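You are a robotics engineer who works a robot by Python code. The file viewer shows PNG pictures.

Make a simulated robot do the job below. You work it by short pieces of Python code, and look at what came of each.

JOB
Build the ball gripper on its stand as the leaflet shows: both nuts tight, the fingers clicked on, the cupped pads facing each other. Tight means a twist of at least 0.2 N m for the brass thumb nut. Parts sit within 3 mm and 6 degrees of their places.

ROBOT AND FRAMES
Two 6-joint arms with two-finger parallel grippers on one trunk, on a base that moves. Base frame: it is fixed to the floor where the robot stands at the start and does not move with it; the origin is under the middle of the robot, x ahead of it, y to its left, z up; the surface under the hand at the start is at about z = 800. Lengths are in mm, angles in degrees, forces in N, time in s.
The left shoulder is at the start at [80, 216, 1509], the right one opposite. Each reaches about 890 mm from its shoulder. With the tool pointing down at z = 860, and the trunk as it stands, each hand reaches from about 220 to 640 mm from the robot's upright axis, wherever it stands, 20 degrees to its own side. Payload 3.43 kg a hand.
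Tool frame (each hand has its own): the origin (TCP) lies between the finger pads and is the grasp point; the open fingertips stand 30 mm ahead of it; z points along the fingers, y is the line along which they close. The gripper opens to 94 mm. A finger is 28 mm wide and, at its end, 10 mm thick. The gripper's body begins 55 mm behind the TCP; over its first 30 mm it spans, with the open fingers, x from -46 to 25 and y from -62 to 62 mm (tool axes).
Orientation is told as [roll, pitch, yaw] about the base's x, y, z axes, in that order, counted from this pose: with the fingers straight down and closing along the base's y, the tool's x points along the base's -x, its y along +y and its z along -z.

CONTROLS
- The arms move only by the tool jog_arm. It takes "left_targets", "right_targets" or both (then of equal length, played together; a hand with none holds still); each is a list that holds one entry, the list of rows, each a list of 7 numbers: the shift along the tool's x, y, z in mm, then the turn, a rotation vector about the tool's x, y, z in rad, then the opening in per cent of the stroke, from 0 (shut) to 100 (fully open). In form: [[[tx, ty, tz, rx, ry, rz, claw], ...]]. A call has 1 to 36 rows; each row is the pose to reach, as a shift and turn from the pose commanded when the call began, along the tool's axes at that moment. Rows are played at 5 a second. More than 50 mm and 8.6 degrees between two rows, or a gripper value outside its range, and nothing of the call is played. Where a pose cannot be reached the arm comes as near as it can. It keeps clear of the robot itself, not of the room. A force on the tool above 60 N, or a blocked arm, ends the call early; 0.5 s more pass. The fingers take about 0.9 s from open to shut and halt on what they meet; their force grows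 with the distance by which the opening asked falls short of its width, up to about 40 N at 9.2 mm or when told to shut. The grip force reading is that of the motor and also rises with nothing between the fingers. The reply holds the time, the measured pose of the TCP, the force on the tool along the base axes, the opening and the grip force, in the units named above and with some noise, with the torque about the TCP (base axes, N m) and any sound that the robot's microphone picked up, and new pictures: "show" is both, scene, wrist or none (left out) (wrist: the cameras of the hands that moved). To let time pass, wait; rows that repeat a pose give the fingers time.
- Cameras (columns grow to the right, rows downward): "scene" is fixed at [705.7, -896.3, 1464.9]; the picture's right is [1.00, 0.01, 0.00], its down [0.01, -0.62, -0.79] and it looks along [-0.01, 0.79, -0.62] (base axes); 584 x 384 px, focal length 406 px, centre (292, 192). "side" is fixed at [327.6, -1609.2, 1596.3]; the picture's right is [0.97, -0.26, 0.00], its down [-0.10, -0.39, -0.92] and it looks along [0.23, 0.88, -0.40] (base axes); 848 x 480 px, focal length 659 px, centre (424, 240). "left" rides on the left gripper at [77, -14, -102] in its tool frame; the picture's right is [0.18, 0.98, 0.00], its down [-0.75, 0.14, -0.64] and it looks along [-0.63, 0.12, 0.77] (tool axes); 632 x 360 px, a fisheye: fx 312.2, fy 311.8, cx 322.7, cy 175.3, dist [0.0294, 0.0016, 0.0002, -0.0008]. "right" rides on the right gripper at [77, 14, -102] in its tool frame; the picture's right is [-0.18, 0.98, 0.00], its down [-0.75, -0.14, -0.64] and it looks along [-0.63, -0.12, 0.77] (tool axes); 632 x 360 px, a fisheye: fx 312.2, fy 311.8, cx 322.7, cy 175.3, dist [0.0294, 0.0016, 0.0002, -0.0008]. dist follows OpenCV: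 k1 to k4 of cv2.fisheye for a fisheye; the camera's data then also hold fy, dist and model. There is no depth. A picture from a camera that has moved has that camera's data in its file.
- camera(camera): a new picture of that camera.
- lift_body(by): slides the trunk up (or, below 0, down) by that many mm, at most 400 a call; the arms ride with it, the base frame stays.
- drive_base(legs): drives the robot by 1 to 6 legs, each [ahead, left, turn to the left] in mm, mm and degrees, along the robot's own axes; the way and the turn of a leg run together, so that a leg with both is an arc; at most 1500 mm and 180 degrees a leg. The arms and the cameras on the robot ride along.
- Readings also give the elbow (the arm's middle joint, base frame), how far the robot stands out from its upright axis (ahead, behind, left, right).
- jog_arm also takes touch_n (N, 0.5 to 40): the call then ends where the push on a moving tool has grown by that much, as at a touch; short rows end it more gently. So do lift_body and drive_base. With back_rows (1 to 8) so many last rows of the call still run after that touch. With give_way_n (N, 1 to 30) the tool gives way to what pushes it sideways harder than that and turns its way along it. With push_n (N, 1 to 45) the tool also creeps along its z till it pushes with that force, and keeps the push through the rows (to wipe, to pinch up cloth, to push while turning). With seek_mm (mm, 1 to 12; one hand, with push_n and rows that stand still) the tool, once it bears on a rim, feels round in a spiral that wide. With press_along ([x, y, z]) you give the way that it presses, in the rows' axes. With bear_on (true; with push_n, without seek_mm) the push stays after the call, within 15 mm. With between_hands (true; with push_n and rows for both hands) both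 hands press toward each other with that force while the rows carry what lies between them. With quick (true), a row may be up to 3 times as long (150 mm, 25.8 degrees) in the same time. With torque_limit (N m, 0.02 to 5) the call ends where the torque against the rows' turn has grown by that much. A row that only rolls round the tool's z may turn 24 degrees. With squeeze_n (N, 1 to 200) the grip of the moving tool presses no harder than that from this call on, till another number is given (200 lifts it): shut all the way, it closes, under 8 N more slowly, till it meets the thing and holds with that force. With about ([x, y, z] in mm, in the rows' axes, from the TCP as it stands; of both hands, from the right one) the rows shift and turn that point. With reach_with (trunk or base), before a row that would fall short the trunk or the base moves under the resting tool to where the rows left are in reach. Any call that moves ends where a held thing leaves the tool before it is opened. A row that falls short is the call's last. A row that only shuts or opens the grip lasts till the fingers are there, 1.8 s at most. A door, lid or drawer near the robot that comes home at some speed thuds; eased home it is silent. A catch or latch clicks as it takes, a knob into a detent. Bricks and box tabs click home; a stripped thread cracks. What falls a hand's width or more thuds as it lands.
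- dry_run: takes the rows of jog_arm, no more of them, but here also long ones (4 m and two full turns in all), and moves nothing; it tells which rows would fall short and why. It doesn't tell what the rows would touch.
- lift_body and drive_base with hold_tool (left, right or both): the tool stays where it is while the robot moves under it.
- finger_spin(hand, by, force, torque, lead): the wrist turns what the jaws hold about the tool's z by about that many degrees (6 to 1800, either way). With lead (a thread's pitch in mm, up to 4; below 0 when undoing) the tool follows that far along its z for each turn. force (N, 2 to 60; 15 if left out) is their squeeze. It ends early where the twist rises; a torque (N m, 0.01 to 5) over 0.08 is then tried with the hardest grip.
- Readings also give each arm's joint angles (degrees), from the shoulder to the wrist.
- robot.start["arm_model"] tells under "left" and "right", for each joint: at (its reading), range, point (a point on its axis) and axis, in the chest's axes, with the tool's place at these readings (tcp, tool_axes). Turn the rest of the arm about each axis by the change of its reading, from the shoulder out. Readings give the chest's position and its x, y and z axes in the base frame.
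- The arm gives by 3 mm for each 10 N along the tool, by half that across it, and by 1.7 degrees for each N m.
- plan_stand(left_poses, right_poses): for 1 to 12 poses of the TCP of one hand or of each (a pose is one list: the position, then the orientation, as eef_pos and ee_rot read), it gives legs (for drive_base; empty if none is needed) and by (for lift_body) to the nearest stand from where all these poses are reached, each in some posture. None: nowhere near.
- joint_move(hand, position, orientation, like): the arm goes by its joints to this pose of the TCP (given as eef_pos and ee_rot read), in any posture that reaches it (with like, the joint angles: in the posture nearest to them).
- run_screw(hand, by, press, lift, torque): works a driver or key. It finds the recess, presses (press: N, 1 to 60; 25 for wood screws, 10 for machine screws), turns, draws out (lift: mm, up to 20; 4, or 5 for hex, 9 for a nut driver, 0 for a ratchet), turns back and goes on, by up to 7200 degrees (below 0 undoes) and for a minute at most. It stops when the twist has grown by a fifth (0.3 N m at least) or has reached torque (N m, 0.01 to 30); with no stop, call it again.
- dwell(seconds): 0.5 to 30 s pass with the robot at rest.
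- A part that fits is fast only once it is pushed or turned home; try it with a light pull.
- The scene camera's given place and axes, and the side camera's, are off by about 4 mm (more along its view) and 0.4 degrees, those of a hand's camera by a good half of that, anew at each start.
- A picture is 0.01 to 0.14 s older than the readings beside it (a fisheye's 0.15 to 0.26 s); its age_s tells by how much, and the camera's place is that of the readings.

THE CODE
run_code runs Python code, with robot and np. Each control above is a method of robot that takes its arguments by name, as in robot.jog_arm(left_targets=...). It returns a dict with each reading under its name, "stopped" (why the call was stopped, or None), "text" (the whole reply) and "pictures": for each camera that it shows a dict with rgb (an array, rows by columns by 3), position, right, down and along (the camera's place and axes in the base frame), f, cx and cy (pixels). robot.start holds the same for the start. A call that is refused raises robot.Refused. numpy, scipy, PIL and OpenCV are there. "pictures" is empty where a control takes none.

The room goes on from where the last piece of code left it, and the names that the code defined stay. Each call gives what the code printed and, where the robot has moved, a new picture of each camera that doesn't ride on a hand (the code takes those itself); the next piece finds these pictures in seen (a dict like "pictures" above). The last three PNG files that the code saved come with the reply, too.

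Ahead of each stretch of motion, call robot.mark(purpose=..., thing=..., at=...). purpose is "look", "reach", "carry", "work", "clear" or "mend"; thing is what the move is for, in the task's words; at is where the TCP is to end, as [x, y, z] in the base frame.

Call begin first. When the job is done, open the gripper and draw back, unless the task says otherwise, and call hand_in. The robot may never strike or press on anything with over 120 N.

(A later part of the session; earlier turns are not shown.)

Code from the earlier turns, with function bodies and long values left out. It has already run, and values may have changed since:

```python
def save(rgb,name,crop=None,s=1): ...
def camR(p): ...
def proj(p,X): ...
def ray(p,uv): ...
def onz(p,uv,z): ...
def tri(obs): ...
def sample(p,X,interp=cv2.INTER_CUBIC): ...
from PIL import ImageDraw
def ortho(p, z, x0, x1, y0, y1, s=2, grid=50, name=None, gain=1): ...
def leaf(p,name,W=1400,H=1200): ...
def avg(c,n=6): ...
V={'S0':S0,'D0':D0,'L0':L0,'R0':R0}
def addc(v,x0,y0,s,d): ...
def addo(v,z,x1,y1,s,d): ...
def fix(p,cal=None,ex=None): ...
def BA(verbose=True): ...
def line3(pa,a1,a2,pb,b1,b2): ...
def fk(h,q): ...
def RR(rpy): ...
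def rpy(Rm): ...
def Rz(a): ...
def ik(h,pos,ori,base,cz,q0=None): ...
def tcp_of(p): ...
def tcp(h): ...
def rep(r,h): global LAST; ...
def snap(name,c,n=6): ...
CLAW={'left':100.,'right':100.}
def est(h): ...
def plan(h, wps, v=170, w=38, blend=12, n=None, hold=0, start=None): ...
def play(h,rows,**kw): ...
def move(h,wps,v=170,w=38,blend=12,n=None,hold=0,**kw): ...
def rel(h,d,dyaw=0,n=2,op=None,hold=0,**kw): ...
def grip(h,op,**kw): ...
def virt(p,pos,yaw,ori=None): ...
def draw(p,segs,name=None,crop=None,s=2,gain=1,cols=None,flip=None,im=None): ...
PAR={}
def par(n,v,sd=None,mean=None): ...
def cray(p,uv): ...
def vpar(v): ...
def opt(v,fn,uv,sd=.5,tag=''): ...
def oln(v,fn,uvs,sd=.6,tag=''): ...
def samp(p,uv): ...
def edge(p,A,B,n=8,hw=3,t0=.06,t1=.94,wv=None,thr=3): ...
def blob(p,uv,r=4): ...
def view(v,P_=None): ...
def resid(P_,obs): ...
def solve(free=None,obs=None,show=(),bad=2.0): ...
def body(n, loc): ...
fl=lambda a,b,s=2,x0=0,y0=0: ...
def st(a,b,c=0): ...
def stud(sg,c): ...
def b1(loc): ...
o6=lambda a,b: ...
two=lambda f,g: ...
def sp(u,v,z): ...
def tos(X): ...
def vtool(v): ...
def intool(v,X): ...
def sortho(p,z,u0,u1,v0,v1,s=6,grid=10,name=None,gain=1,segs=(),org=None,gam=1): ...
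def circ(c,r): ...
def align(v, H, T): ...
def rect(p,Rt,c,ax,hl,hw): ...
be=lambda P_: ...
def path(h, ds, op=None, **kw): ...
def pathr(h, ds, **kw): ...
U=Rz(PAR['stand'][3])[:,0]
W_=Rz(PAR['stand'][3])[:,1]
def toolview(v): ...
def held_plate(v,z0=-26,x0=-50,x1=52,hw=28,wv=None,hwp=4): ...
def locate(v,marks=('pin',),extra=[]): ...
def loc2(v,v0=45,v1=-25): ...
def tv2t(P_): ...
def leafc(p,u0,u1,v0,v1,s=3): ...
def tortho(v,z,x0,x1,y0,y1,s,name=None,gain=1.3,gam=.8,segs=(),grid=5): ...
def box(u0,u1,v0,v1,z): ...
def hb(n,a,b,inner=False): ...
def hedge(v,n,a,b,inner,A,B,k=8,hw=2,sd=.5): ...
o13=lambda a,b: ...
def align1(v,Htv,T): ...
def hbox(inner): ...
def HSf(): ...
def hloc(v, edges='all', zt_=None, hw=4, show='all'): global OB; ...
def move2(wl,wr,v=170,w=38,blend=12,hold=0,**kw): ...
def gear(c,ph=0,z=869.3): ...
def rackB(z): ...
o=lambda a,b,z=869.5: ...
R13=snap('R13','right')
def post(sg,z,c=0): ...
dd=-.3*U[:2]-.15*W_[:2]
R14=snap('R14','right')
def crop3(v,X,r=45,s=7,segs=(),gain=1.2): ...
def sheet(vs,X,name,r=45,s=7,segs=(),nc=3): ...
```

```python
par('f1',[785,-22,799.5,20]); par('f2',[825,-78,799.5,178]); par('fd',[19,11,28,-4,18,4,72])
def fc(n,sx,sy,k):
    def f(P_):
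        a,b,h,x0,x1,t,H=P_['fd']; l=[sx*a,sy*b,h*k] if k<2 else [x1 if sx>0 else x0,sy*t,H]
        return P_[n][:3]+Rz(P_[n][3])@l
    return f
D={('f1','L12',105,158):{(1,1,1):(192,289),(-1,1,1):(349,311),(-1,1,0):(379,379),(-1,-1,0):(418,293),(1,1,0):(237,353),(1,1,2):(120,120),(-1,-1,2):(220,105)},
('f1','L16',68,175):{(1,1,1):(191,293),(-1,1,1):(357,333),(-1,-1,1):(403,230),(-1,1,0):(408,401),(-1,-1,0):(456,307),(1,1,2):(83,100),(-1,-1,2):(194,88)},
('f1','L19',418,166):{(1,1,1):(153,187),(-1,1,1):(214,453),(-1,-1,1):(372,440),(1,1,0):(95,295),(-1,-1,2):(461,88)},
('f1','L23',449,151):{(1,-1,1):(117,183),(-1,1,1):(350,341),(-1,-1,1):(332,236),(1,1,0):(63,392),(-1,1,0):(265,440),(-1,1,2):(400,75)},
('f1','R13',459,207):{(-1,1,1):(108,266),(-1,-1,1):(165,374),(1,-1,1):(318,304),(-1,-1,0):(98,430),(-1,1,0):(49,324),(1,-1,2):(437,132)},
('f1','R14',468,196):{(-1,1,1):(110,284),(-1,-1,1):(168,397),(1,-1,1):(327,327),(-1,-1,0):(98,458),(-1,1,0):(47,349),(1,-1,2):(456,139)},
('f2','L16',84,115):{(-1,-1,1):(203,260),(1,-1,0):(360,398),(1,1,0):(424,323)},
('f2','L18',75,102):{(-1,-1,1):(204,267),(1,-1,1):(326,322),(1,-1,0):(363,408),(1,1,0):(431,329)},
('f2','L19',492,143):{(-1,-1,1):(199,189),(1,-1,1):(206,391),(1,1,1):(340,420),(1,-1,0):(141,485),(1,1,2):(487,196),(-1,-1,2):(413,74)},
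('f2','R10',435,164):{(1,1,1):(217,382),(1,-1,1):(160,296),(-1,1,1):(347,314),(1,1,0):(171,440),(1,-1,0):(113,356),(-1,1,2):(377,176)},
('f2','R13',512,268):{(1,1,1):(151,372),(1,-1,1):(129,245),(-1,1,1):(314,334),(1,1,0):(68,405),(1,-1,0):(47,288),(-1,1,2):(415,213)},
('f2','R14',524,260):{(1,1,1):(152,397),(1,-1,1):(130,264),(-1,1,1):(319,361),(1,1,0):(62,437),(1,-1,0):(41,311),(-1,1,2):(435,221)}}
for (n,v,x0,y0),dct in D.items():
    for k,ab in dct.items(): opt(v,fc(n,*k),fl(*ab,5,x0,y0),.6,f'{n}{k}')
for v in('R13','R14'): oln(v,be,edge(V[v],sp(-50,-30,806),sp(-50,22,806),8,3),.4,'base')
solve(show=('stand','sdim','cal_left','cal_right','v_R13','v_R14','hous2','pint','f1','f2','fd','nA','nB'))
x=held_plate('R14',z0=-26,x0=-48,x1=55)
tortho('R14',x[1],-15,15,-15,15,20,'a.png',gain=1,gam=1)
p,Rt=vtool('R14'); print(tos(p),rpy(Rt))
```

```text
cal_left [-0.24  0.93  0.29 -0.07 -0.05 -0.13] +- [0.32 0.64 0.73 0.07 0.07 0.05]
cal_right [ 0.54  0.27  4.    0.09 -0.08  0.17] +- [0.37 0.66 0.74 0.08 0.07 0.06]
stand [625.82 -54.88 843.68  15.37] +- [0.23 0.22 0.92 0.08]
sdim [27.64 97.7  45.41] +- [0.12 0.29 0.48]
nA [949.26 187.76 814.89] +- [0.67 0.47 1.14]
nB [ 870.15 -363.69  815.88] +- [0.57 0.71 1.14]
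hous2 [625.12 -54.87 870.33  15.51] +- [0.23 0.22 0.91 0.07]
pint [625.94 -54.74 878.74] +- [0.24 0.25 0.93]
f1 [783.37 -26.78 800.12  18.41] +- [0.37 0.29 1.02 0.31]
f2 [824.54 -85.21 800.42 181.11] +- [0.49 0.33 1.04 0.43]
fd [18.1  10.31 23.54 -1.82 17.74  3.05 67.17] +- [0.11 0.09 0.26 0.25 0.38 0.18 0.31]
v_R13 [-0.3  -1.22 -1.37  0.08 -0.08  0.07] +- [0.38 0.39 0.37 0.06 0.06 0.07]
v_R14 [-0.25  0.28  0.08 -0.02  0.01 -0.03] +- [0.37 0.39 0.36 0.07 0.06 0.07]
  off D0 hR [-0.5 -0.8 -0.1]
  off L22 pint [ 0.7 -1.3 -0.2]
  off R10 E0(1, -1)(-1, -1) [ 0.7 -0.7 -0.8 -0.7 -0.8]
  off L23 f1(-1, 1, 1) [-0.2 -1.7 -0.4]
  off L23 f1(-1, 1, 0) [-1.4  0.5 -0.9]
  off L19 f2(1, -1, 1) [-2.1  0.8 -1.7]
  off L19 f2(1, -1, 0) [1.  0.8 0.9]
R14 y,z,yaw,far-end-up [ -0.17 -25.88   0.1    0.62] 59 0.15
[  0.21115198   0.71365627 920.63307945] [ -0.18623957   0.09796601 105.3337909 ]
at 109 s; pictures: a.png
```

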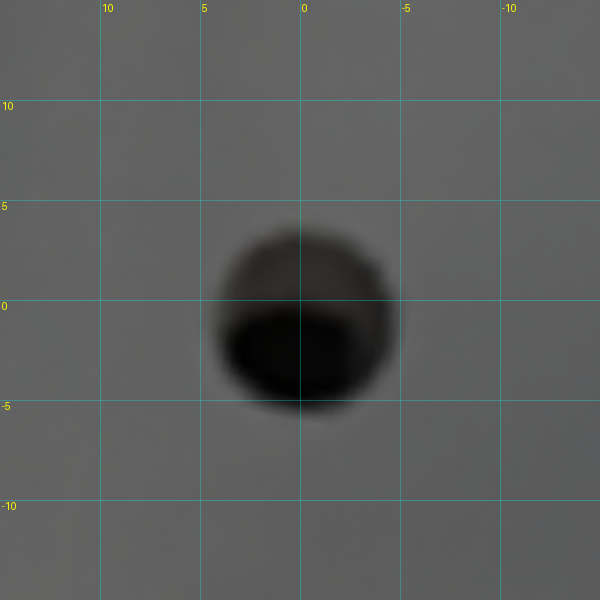

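```python
dd=-.68*U[:2]+.45*W_[:2]
r=path('right',[[*dd,-k,0.0] for k in [-.8,-.2,1.5,4,7,10,12.5,14.5,16.5,18,19.5,21,22.5,24]],touch_n=6)
R15=snap('R15','right')
x=held_plate('R15',z0=-26,x0=-48,x1=55)
sortho(R15,878.8,-50,45,-80,80,9,5,'a.png',1.0,[circ(PAR['pint'],2.7),be(PAR)],gam=.8)
```

```text
t=112.3 stop=stopped in row 13 (right hand): the force on the tool changed by as much as was asked; the commanded pose now lies on the row's line, as far along as the tool got tcp=[625.4  -52.72 902.22] rpy=[ -0.13   0.08 105.33] read=[626.3, -54.1, 902.5] [-0.1, 0.0, 105.4] F=[-0.3, 0.0, -1.3] T=[-0.05, -0.01, -0.04] w=55.6 g=40.1 q=[-37.7, -8.4, 0.0, 112.8, -0.2, -104.4, -51.7] chest=[311.8, -110.4, 1428.6]
    right joints allow a turn about the tool's z of : [220.0, -120.0]
    stopped in row 13 (right hand) : the force on the tool changed by as much as was asked; the commanded pose now lies on the row's line, as far along as the tool got
R15 y,z,yaw,far-end-up [ -0.21 -26.02  -0.01   0.57] 59 0.13
at 112 s; pictures: scene, side, a.png
```

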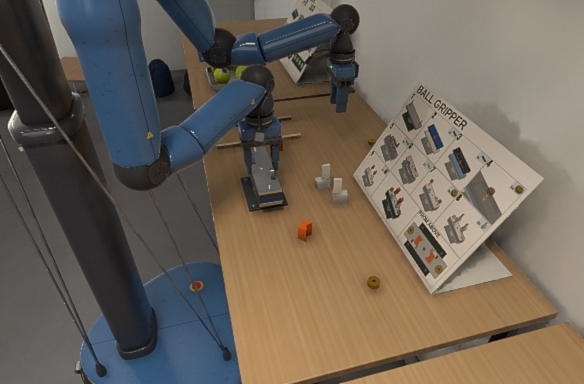

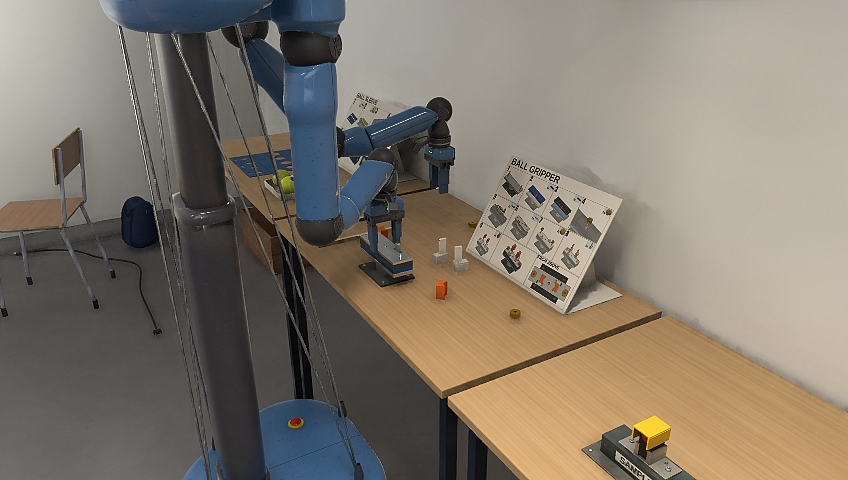

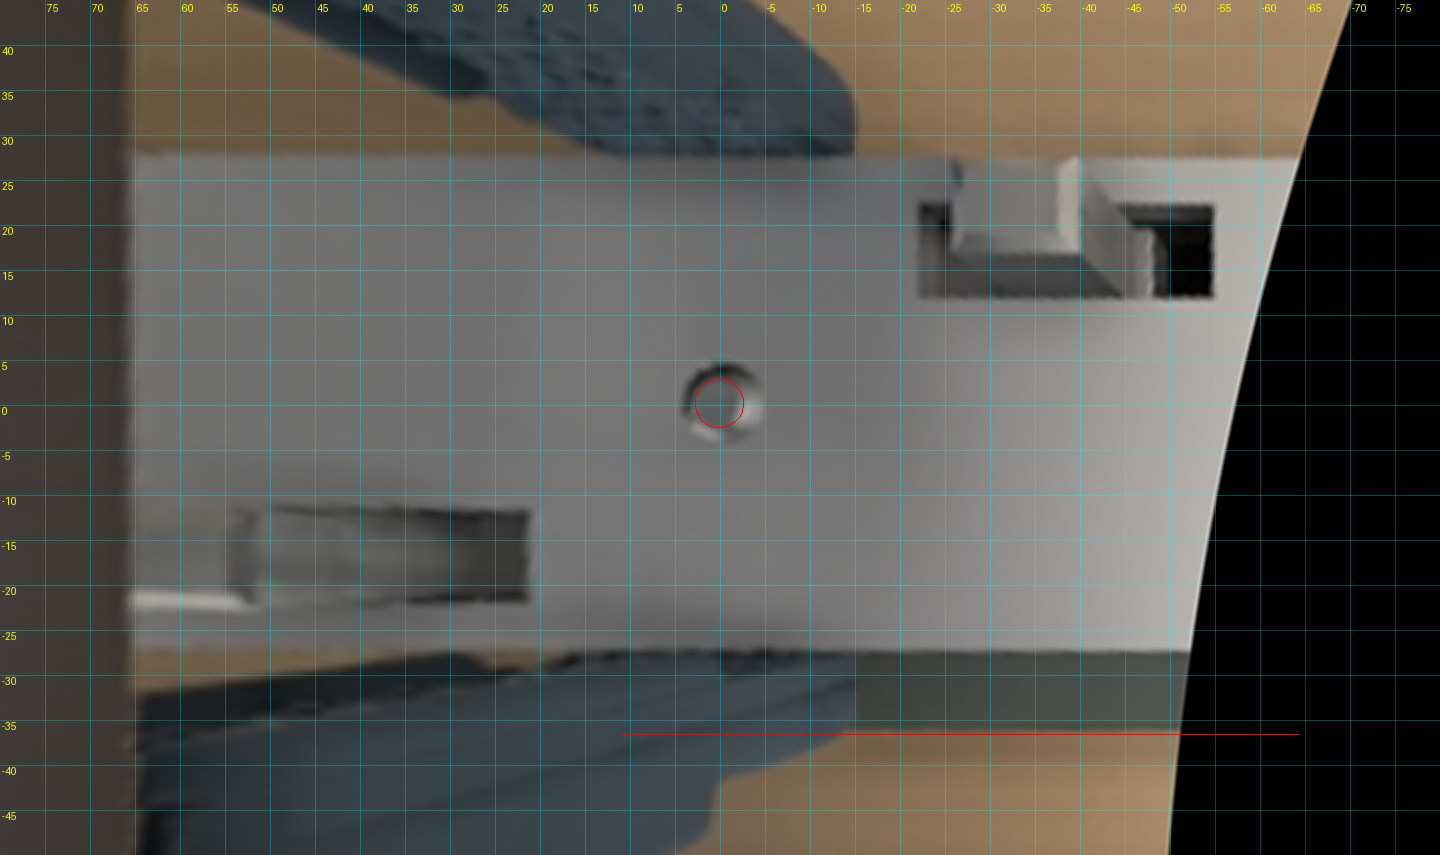

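```python
robot.mark(purpose='clear',thing='cover plate',at=[626,-54,945])
grip('right',68)
p,_=est('right')
robot.mark(purpose='reach',thing='brass thumb nuts',at=[870.2,-363.7,833])
move2([[949.3,187.8,975,15,44]],[[p[0],p[1],944,105.4,68],[760,-230,965,105.4,50],[870.2,-363.7,975,105.4,44]],v=200,blend=12)
r=robot.lift_body(by=-127); rep(r,'left'); rep(r,'right')
L27=snap('L27','left'); R16=snap('R16','right')
a=tortho('L27',815.4-tcp('left')[0][2],-30,30,-30,30,12); b=tortho('R16',815.4-tcp('right')[0][2],-30,30,-30,30,12,gain=1)
save(np.hstack([a,b]),'a.png')
D8=snap('D8','side'); draw(D8,[],'b.png',(350,215,430,295),10,gain=1.3)
```

```text
t=113.1 stop=None tcp=[625.58 -52.7  902.11] rpy=[ -0.19   0.03 105.34] read=[626.5, -54.1, 902.4] [-0.2, 0.0, 105.4] F=[-0.3, 0.0, 0.2] T=[-0.01, 0.0, 0.04] w=67.6 g=0.0 q=[-37.7, -8.4, 0.0, 112.7, -0.2, -104.2, -51.7] chest=[311.6, -110.7, 1428.6]
    left_mean force : [-0.32, -0.06, -0.07]
    right_mean force : [-0.15, 0.07, -0.47]
    right joints allow a turn about the tool's z of : [220.0, -120.0]
t=115.5 stop=None tcp=[908.97 175.43 974.65] rpy=[-0.24 -0.15 14.22] read=[910.8, 175.2, 974.8] [-0.2, -0.1, 14.4] F=[-0.6, 0.0, -0.3] T=[-0.01, 0.03, -0.01] w=45.2 g=0.0 q=[-10.4, 40.6, 0.0, 56.3, 0.2, -96.8, 8.7] chest=[311.4, -110.4, 1428.6]
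    right hand out of reach, approached as far as the arm can : row 9 (row 9: joint 5 at its end (1 is at the shoulder); short by 39.0 mm and 0.0 degrees)
    left joints allow a turn about the tool's z of : [180.0, -160.0]
    right joints allow a turn about the tool's z of : [260.0, -80.0]
t=115.5 stop=None tcp=[ 752.48 -225.72  962.72] rpy=[  0.02  -0.02 105.35] read=[754.1, -226.0, 962.1] [0.1, 0.0, 105.5] F=[-0.3, 0.4, 0.3] T=[0.02, 0.0, -0.01] w=50.7 g=0.2 q=[3.3, -3.9, 0.0, 119.3, 0.0, -115.4, -92.7] chest=[311.4, -110.4, 1428.6]
    right hand out of reach, approached as far as the arm can : row 9 (row 9: joint 5 at its end (1 is at the shoulder); short by 39.0 mm and 0.0 degrees)
    left joints allow a turn about the tool's z of : [180.0, -160.0]
    right joints allow a turn about the tool's z of : [260.0, -80.0]
t=117.8 stop=the force on the tool passed its limit at 76 N (the readings are from after the stop); the commanded pose is now the measured one tcp=[909.78 175.29 858.71] rpy=[-0.31 -0.29 14.32] read=[908.9, 175.8, 859.2] [-0.3, -0.4, 14.4] F=[-0.8, 0.1, 0.0] T=[0.0, 0.01, -0.01] w=45.2 g=0.1 q=[-10.4, 40.5, 0.0, 54.3, 0.2, -94.4, 8.7] chest=[310.1, -111.1, 1326.4]
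    stops so far : 1, the hardest at 76 N
t=117.8 stop=the force on the tool passed its limit at 76 N (the readings are from after the stop); the commanded pose is now the measured one tcp=[ 756.99 -225.72  867.86] rpy=[  0.4    0.11 105.42] read=[759.9, -226.7, 869.1] [0.4, 0.2, 105.5] F=[2.7, -0.9, 8.1] T=[-0.04, 0.08, 0.06] w=50.2 g=0.0 q=[3.5, -2.5, 0.0, 119.4, -0.1, -117.4, -93.0] chest=[310.1, -111.1, 1326.4]
    stops so far : 1, the hardest at 76 N
at 118 s; hardest force stop 76 N; pictures: scene, side, a.png, b.png
```

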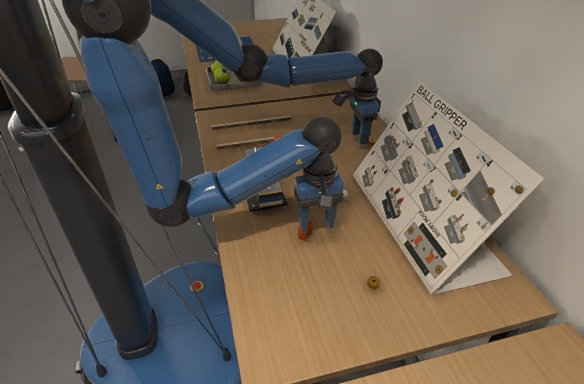

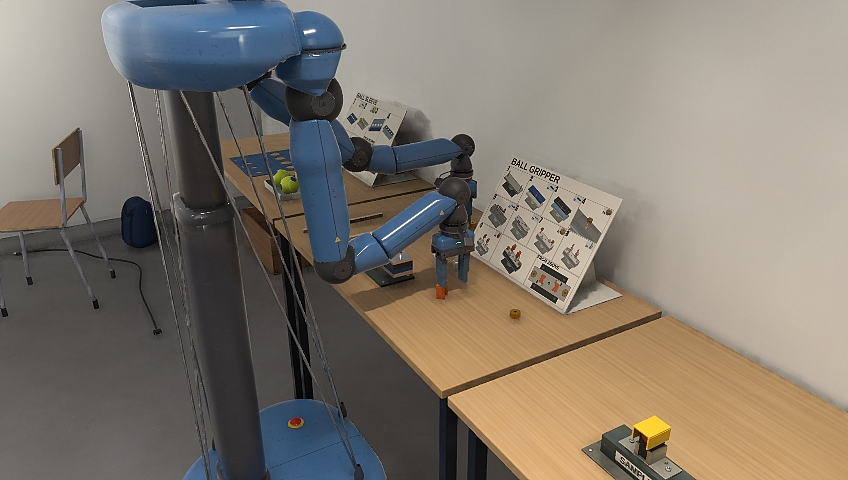

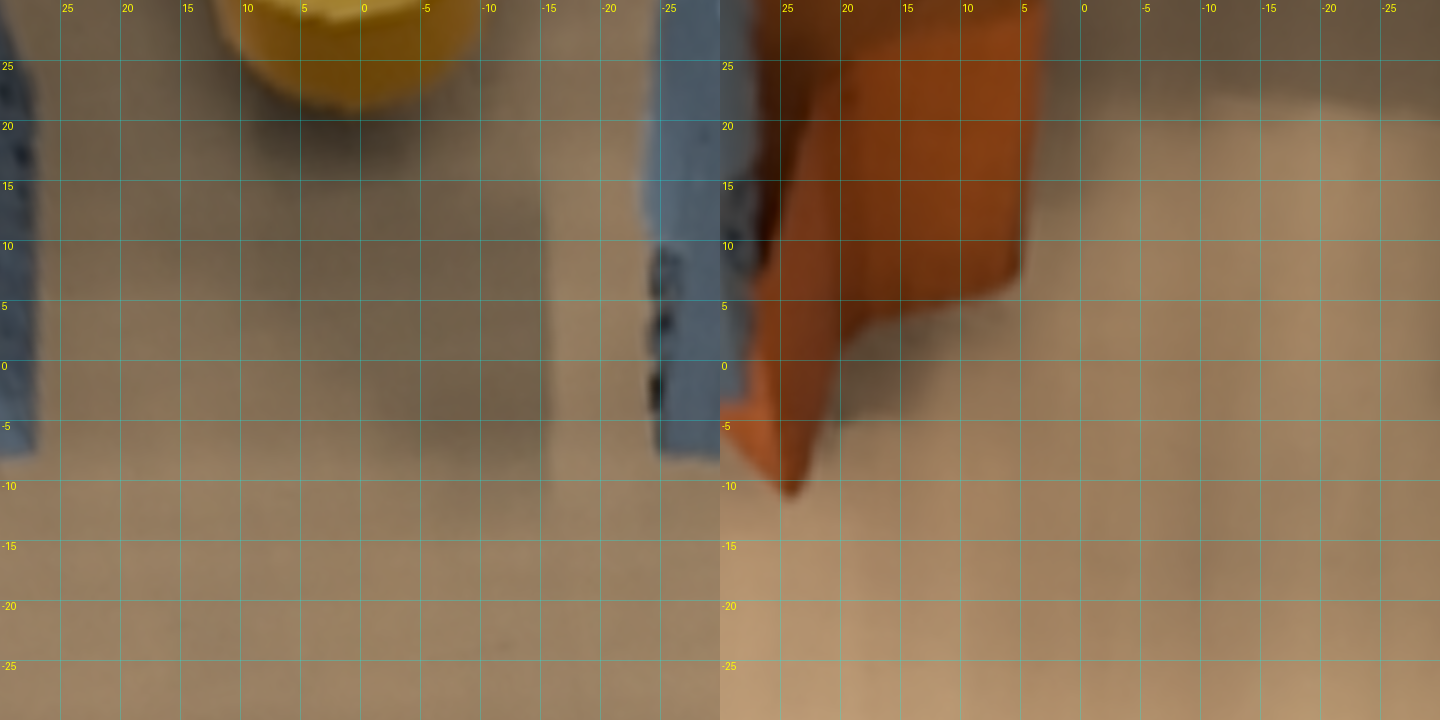

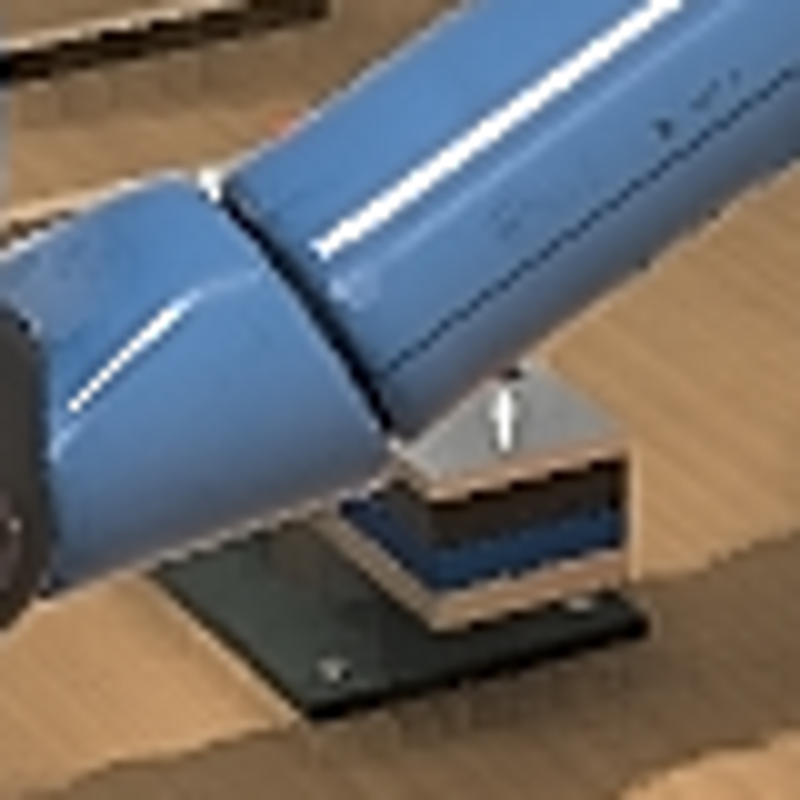

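```python
def chk(r):
    if 'out of reach' in r['text'] or (r['stopped'] and 'as much as was asked' not in r['stopped']): raise RuntimeError('move cut short: '+str(r['stopped']))
def dry(**kw):
    t=robot.dry_run(**kw)['text']
    if 'every row is in reach' not in t: raise RuntimeError(t)
def play(h,rows,check=True,**kw):
    if np.abs(np.array(rows)[:,:3]).max()>12: dry(**{h+'_targets':[rows]})
    r=robot.jog_arm(**{h+'_targets':[rows]},**kw); CLAW[h]=rows[-1][6]; rep(r,h)
    if check: chk(r)
    return r
def move2(wl,wr,v=170,w=38,blend=12,hold=0,**kw):
    n=max(len(plan('left',wl,v,w,blend)),len(plan('right',wr,v,w,blend)))
    a=plan('left',wl,v,w,blend,n,hold); b=plan('right',wr,v,w,blend,n,hold); dry(left_targets=[a],right_targets=[b])
    r=robot.jog_arm(left_targets=[a],right_targets=[b],**kw); CLAW['left']=a[-1][6]; CLAW['right']=b[-1][6]; rep(r,'left'); rep(r,'right'); chk(r); return r
robot.mark(purpose='mend',thing='clear the right hand off the orange pad',at=[753,-226,891])
r=robot.lift_body(by=30); rep(r,'left'); rep(r,'right')
R17=snap('R17','right'); draw(R17,[],'a.png')
S8=snap('S8','scene'); save(np.hstack([draw(V['S0'],[],None,(280,205,330,255),12),draw(S8,[],None,(280,205,330,255),12)]),'b.png')
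```

```text
t=119.5 stop=None tcp=[909.57 176.89 886.47] rpy=[-0.29 -0.25 14.37] read=[909.9, 174.4, 888.1] [-0.2, -0.4, 14.4] F=[-0.1, 0.0, 0.7] T=[0.04, 0.0, 0.0] w=45.2 g=0.0 q=[-10.4, 40.4, 0.0, 54.3, 0.2, -94.3, 8.7] chest=[311.7, -110.6, 1355.7]
    stops so far : 1, the hardest at 76 N
t=119.5 stop=None tcp=[ 756.8  -226.77  895.31] rpy=[ -0.03   0.08 105.43] read=[759.6, -227.0, 894.3] [0.0, 0.1, 105.5] F=[0.5, 0.0, 0.8] T=[-0.01, -0.03, -0.01] w=53.1 g=0.1 q=[3.4, -2.9, 0.0, 119.3, 0.0, -116.3, -92.9] chest=[311.7, -110.6, 1355.7]
    stops so far : 1, the hardest at 76 N
at 120 s; pictures: scene, side, a.png, b.png
```

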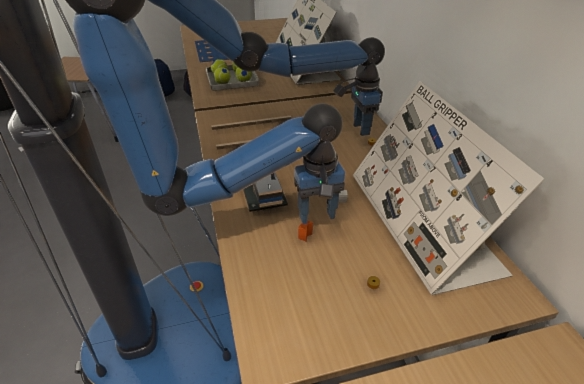

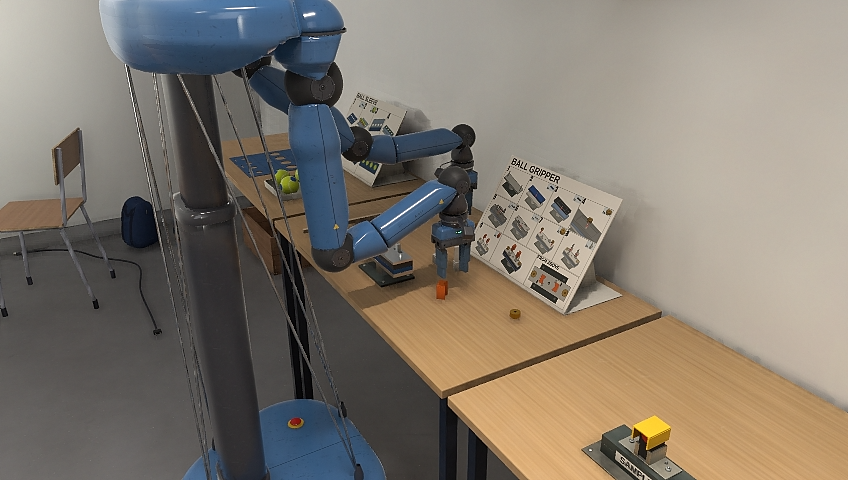

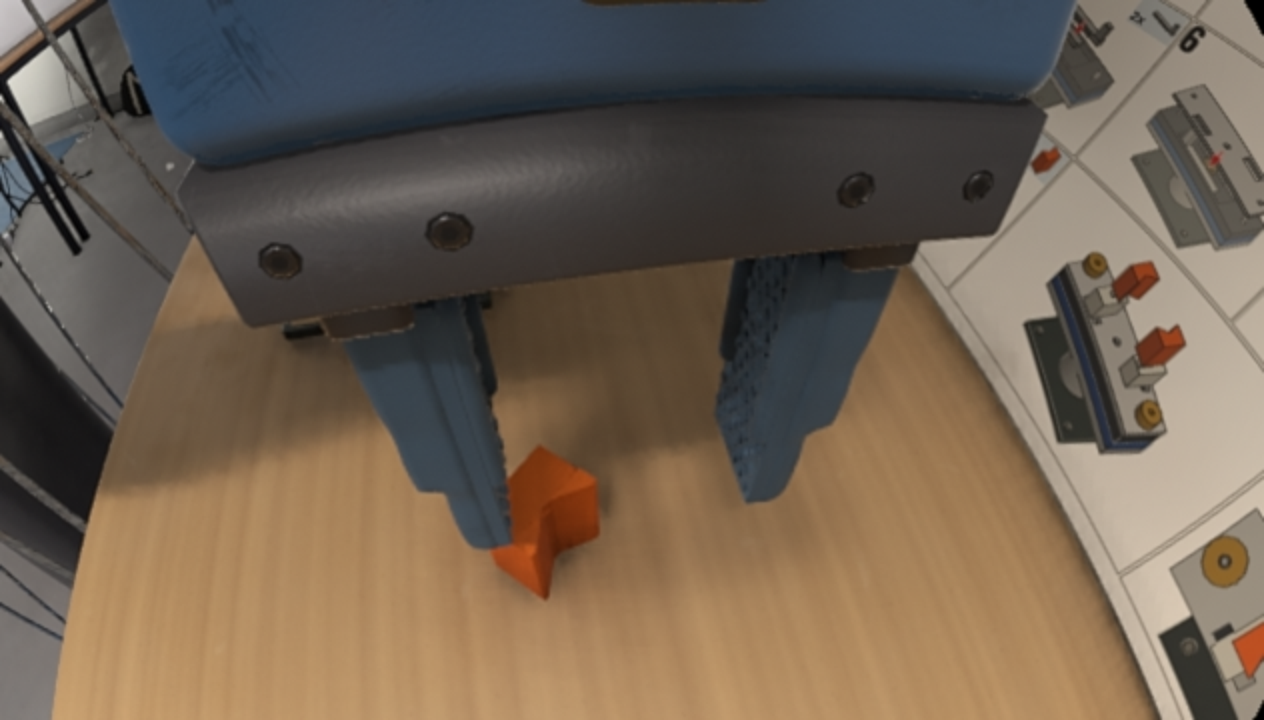

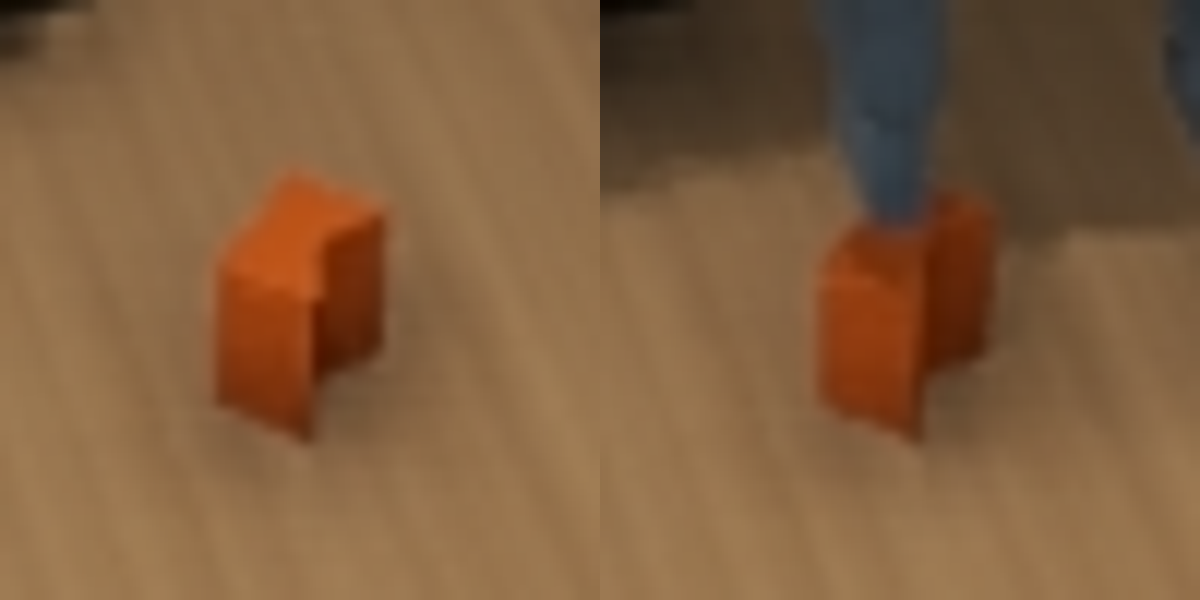

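```python
CLAW['right']=53/.94; CLAW['left']=45/.94
robot.mark(purpose='reach',thing='brass thumb nuts',at=[870.2,-363.7,833])
move2([[949.3,187.8,902,15,45]],[[778,-252,884,105.4,50],[835,-321,888,105.4,46],[870.2,-363.7,901,105.4,45]],v=150,blend=10,hold=2)
L27=snap('L27','left'); R16=snap('R16','right')
a=tortho('L27',815.4-tcp('left')[0][2],-30,30,-30,30,12); b=tortho('R16',815.4-tcp('right')[0][2],-30,30,-30,30,12,gain=1)
save(np.hstack([a,b]),'a.png')
```

```text
Traceback (most recent call last):
  File "code65", line 4, in <module>
    move2([[949.3,187.8,902,15,45]],[[778,-252,884,105.4,50],[835,-321,888,105.4,46],[870.2,-363.7,901,105.4,45]],v=150,blend=10,hold=2)
    ~~~~~^^^^^^^^^^^^^^^^^^^^^^^^^^^^^^^^^^^^^^^^^^^^^^^^^^^^^^^^^^^^^^^^^^^^^^^^^^^^^^^^^^^^^^^^^^^^^^^^^^^^^^^^^^^^^^^^^^^^^^^^^^^^^^^
  File "code64", line 14, in move2
    a=plan('left',wl,v,w,blend,n,hold); b=plan('right',wr,v,w,blend,n,hold); dry(left_targets=[a],right_targets=[b])
                                                                             ~~~^^^^^^^^^^^^^^^^^^^^^^^^^^^^^^^^^^^^
  File "code64", line 6, in dry
    if 'every row is in reach' not in t: raise RuntimeError(t)
                                         ^^^^^^^^^^^^^^^^^^^^^
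RuntimeError: right hand would fall short: row 1 (row 1: joint 5 at its end (1 is at the shoulder); short by 6.0 mm and 0.0 degrees; another posture of the arm reaches the last pose; with reach_with the robot looks for a place from which the rows are in reach)
at 120 s; pictures: scene, side
```

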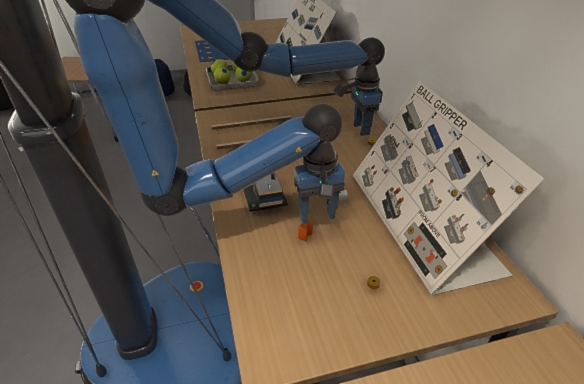

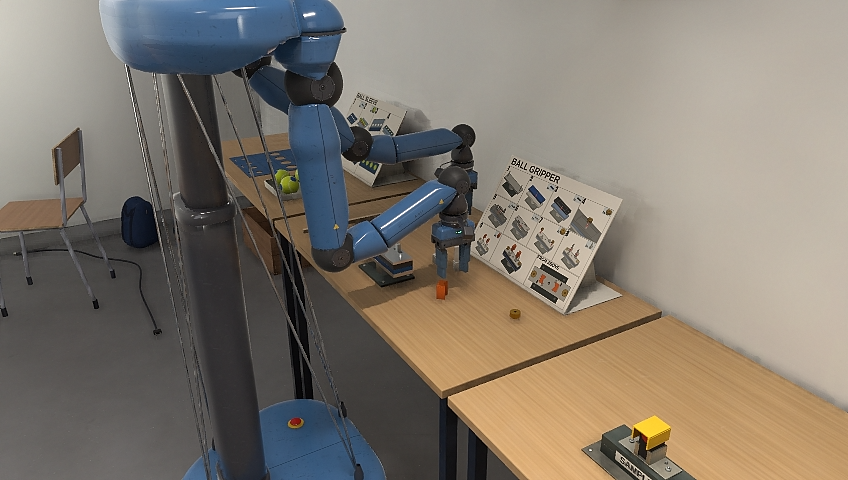

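```python
st_=(np.array([758.3,-226.5,886.5]),RR([.2,.1,105.45]))
b=plan('right',[[835,-321,887,105.4,46],[870.2,-363.7,900,105.4,45]],150,38,10,None,2,start=st_)
for x in b: x[2]+=12
a=plan('left',[[949.3,187.8,900,15,45]],150,38,10,len(b)-2,2)
dry(left_targets=[a],right_targets=[b])
r=robot.jog_arm(left_targets=[a],right_targets=[b]); CLAW['left']=a[-1][6]; CLAW['right']=b[-1][6]; rep(r,'left'); rep(r,'right'); chk(r)
L27=snap('L27','left'); R16=snap('R16','right')
a=tortho('L27',815.4-tcp('left')[0][2],-30,30,-30,30,12); b=tortho('R16',815.4-tcp('right')[0][2],-30,30,-30,30,12,gain=1)
save(np.hstack([a,b]),'a.png')
```

```text
t=122.0 stop=None tcp=[951.16 187.1  899.85] rpy=[-0.19  0.38 14.87] read=[948.6, 187.6, 899.4] [-0.1, 0.4, 14.8] F=[0.0, 0.1, -0.3] T=[-0.01, 0.02, 0.03] w=45.2 g=0.1 q=[-9.6, 53.4, 0.0, 31.6, 0.2, -85.3, 8.4] chest=[311.4, -110.6, 1355.7]
    left_mean force : [-0.09, 0.06, 0.26]
    right_mean force : [-0.05, 0.04, 0.31]
    left joints allow a turn about the tool's z of : [180.0, -160.0]
    right joints allow a turn about the tool's z of : [280.0, -50.0]
    stops so far : 1, the hardest at 76 N
t=122.0 stop=None tcp=[ 869.36 -363.14  896.68] rpy=[  0.19  -0.24 105.51] read=[872.0, -364.2, 895.6] [0.1, -0.2, 105.5] F=[-0.5, -0.6, -0.1] T=[0.0, 0.02, 0.01] w=46.3 g=0.1 q=[25.2, 13.9, 0.0, 98.8, 0.2, -113.0, -114.6] chest=[311.4, -110.6, 1355.7]
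    left_mean force : [-0.09, 0.06, 0.26]
    right_mean force : [-0.05, 0.04, 0.31]
    left joints allow a turn about the tool's z of : [180.0, -160.0]
    right joints allow a turn about the tool's z of : [280.0, -50.0]
    stops so far : 1, the hardest at 76 N
at 122 s; pictures: scene, side, a.png
```

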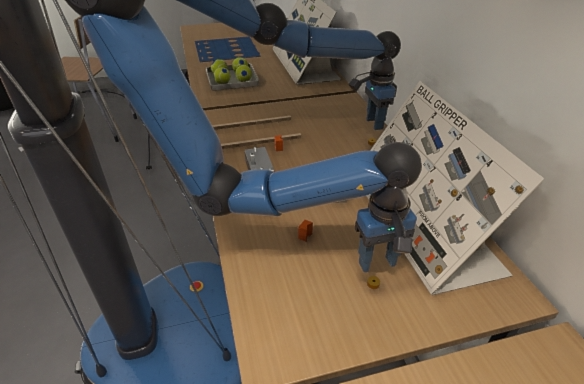

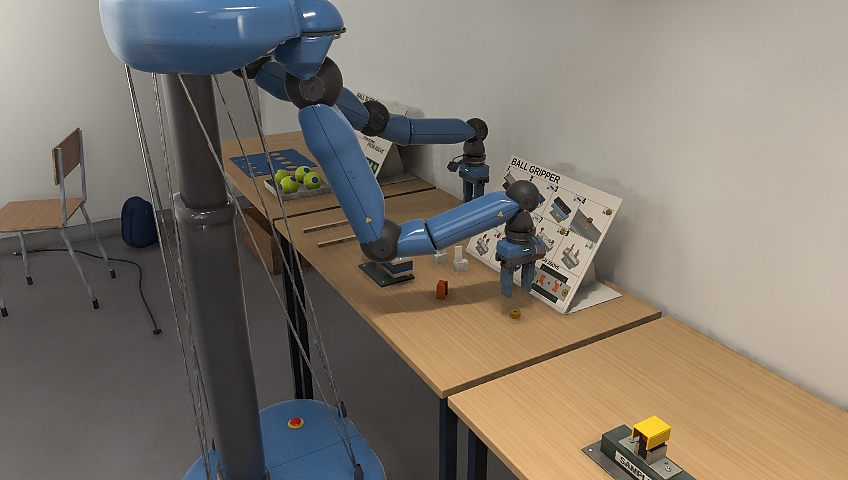

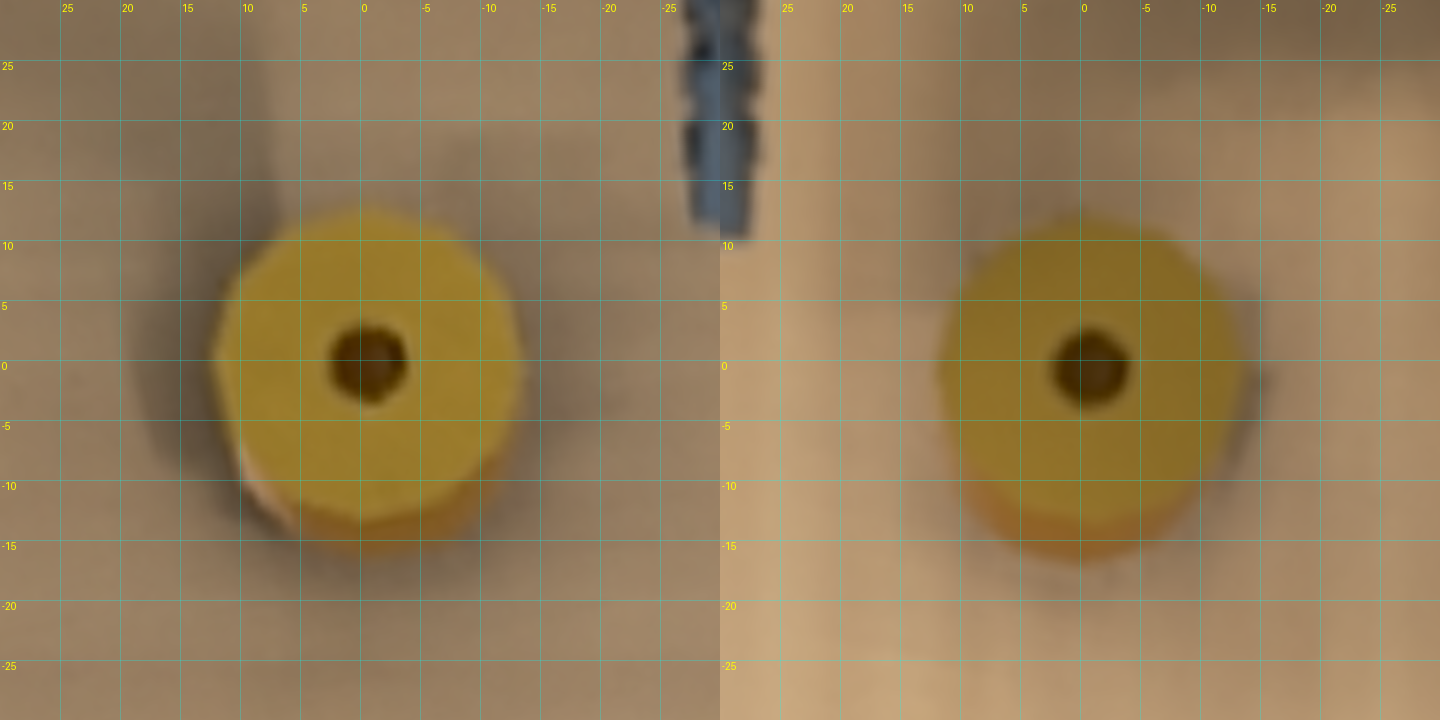

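```python
def tw(v,P_): p,Rt=vtool(v); return p+Rt@tv2t(P_)
NA=tw('L27',[-.3,-.7,815.4-tcp('left')[0][2]])-tcp('left')[0]; NB=tw('R16',[-.7,-.8,815.4-tcp('right')[0][2]])-tcp('right')[0]; print(NA,NB)
r=robot.lift_body(by=-50); rep(r,'left'); rep(r,'right'); chk(r)
pl,Rl=est('left'); pr,Rr=est('right')
move2([[pl[0]+NA[0],pl[1]+NA[1],833.3,14.9,40]],[[pr[0]+NB[0],pr[1]+NB[1],833.3,105.5,40]],v=50)
r=robot.jog_arm(left_targets=[[[0,0,0,0,0,0,0]]],right_targets=[[[0,0,0,0,0,0,0]]],squeeze_n=25); CLAW['left']=CLAW['right']=0; rep(r,'left'); rep(r,'right'); chk(r)
L28=snap('L28','left'); R18=snap('R18','right')
a=tortho('L28',-18,-30,30,-30,30,12); b=tortho('R18',-18,-30,30,-30,30,12,gain=1)
save(np.hstack([a,b]),'a.png')
```

```text
[ -0.57570748  -1.16003092 -84.44565255] [  0.6117334   -0.20322328 -81.28285512]
t=123.2 stop=None tcp=[950.8  186.94 851.83] rpy=[-0.14  0.33 14.74] read=[949.4, 186.9, 851.4] [-0.1, 0.2, 14.8] F=[0.8, 0.3, -0.3] T=[0.0, 0.0, 0.0] w=45.2 g=0.0 q=[-9.6, 53.3, 0.0, 32.1, 0.2, -85.6, 8.4] chest=[310.8, -111.0, 1306.0]
    stops so far : 1, the hardest at 76 N
t=123.2 stop=None tcp=[ 868.06 -362.8   848.02] rpy=[  0.21  -0.27 105.55] read=[870.1, -364.1, 847.4] [0.1, -0.2, 105.5] F=[0.0, 0.0, 0.9] T=[-0.01, 0.02, 0.02] w=46.3 g=0.1 q=[25.2, 13.9, 0.0, 99.0, 0.2, -113.1, -114.7] chest=[310.8, -111.0, 1306.0]
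    stops so far : 1, the hardest at 76 N
t=124.7 stop=None tcp=[950.79 187.19 831.15] rpy=[ 0.36 -0.19 14.86] read=[949.2, 185.4, 832.0] [0.3, -0.3, 14.8] F=[0.7, 0.8, 0.5] T=[-0.02, 0.0, -0.04] w=39.3 g=0.0 q=[-9.9, 55.0, 0.0, 25.0, -0.3, -79.8, 8.7] chest=[312.6, -110.4, 1307.4]
    left joints allow a turn about the tool's z of : [180.0, -160.0]
    right joints allow a turn about the tool's z of : [280.0, -50.0]
    stops so far : 1, the hardest at 76 N
t=124.7 stop=None tcp=[ 870.8  -363.79  832.27] rpy=[  0.31  -0.18 105.43] read=[871.2, -363.9, 831.8] [0.2, -0.2, 105.5] F=[0.5, -0.1, 0.3] T=[-0.01, -0.01, 0.02] w=40.2 g=0.0 q=[25.1, 13.5, 0.0, 96.8, 0.2, -110.6, -114.6] chest=[312.6, -110.4, 1307.4]
    left joints allow a turn about the tool's z of : [180.0, -160.0]
    right joints allow a turn about the tool's z of : [280.0, -50.0]
    stops so far : 1, the hardest at 76 N
t=126.1 stop=None tcp=[950.71 187.11 831.5 ] rpy=[ 0.31 -0.24 14.85] read=[949.2, 185.3, 832.4] [0.2, -0.3, 14.8] F=[1.0, 0.0, -0.5] T=[-0.03, 0.02, -0.04] w=25.1 g=23.0 q=[-9.9, 54.9, 0.0, 25.2, -0.3, -79.9, 8.7] chest=[312.3, -110.3, 1307.4]
    left_mean force : [0.06, -0.23, 0.56]
    right_mean force : [0.0, -0.09, 0.18]
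    left joints allow a turn about the tool's z of : [180.0, -160.0]
    right joints allow a turn about the tool's z of : [280.0, -50.0]
    stops so far : 1, the hardest at 76 N
t=126.1 stop=None tcp=[ 869.45 -362.94  833.31] rpy=[ -0.19  -0.19 105.5 ] read=[871.8, -364.8, 832.6] [-0.1, -0.2, 105.5] F=[-1.0, 0.4, 0.4] T=[-0.01, 0.03, 0.01] w=25.0 g=21.7 q=[25.2, 13.2, 0.0, 97.2, 0.2, -110.3, -114.7] chest=[312.3, -110.3, 1307.4]
    left_mean force : [0.06, -0.23, 0.56]
    right_mean force : [0.0, -0.09, 0.18]
    left joints allow a turn about the tool's z of : [180.0, -160.0]
    right joints allow a turn about the tool's z of : [280.0, -50.0]
    stops so far : 1, the hardest at 76 N
at 126 s; pictures: scene, side, a.png
```

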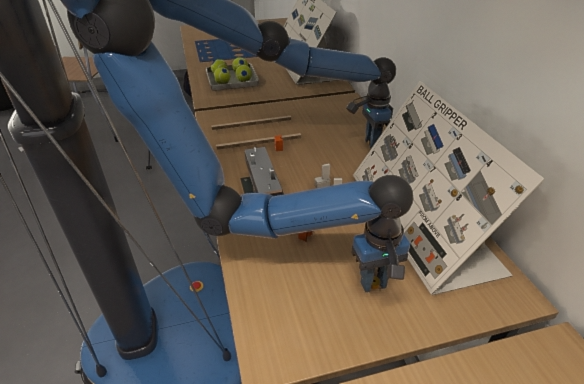

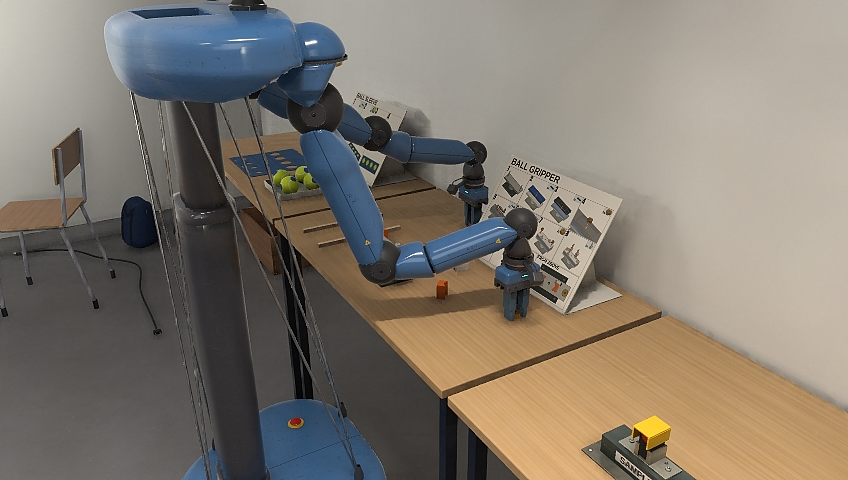

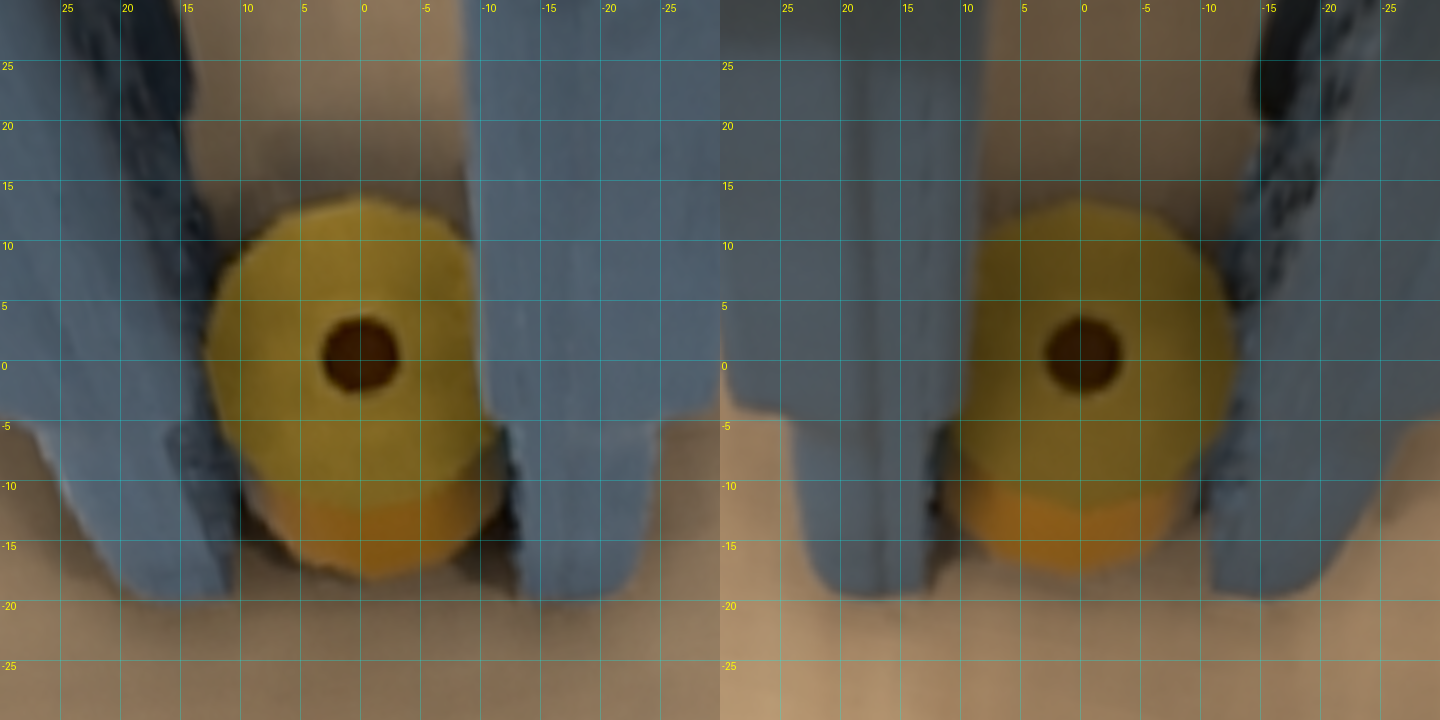

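```python
robot.mark(purpose='carry',thing='right brass thumb nut',at=list(map(float,sp(0,-85,921))))
r=robot.lift_body(by=195); rep(r,'right'); chk(r)
move('right',[[*sp(25,-108,985),105.4,0],[*sp(0,-85,953),105.4,0]],v=200,blend=15,hold=2)
R19=snap('R19','right')
zt=PAR['stand'][2]+PAR['sdim'][2]
def CV(): return [circ(stud(1,1)(PAR),2.2),circ(stud(-1,1)(PAR),2.2),circ(PAR['pint'],2.7),box(-28,28,-98,98,876.3),circ(sp(0,0,876.3),4.5),box(11.85,22.85,-55.9,-22.1,876.3),box(-11.85,-22.85,55.9,22.1,876.3)]
sortho(R19,876.3,-45,45,-115,30,10,5,'a.png',1.0,CV())
```

```text
t=129.0 stop=None tcp=[ 870.18 -363.02 1025.87] rpy=[ -0.16  -0.1  105.54] read=[871.1, -363.8, 1025.7] [-0.1, -0.2, 105.5] F=[0.5, 0.2, 0.7] T=[-0.01, 0.01, -0.03] w=25.0 g=22.1 q=[25.2, 13.1, 0.0, 97.1, 0.2, -110.1, -114.6] chest=[310.2, -110.1, 1501.4]
    stops so far : 1, the hardest at 76 N
t=131.7 stop=None tcp=[ 648.11 -138.18  952.46] rpy=[  0.24   0.06 105.52] read=[650.2, -138.7, 951.6] [0.2, 0.0, 105.5] F=[-0.4, 0.8, -1.0] T=[0.02, 0.0, 0.0] w=25.0 g=21.5 q=[-21.9, -15.6, 0.0, 115.0, 0.0, -99.6, -67.6] chest=[310.0, -110.0, 1501.5]
    left_mean force : [0.31, -0.27, -0.64]
    right_mean force : [0.22, -0.06, -0.16]
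    right joints allow a turn about the tool's z of : [240.0, -100.0]
    stops so far : 1, the hardest at 76 N
at 132 s; pictures: scene, side, a.png
```

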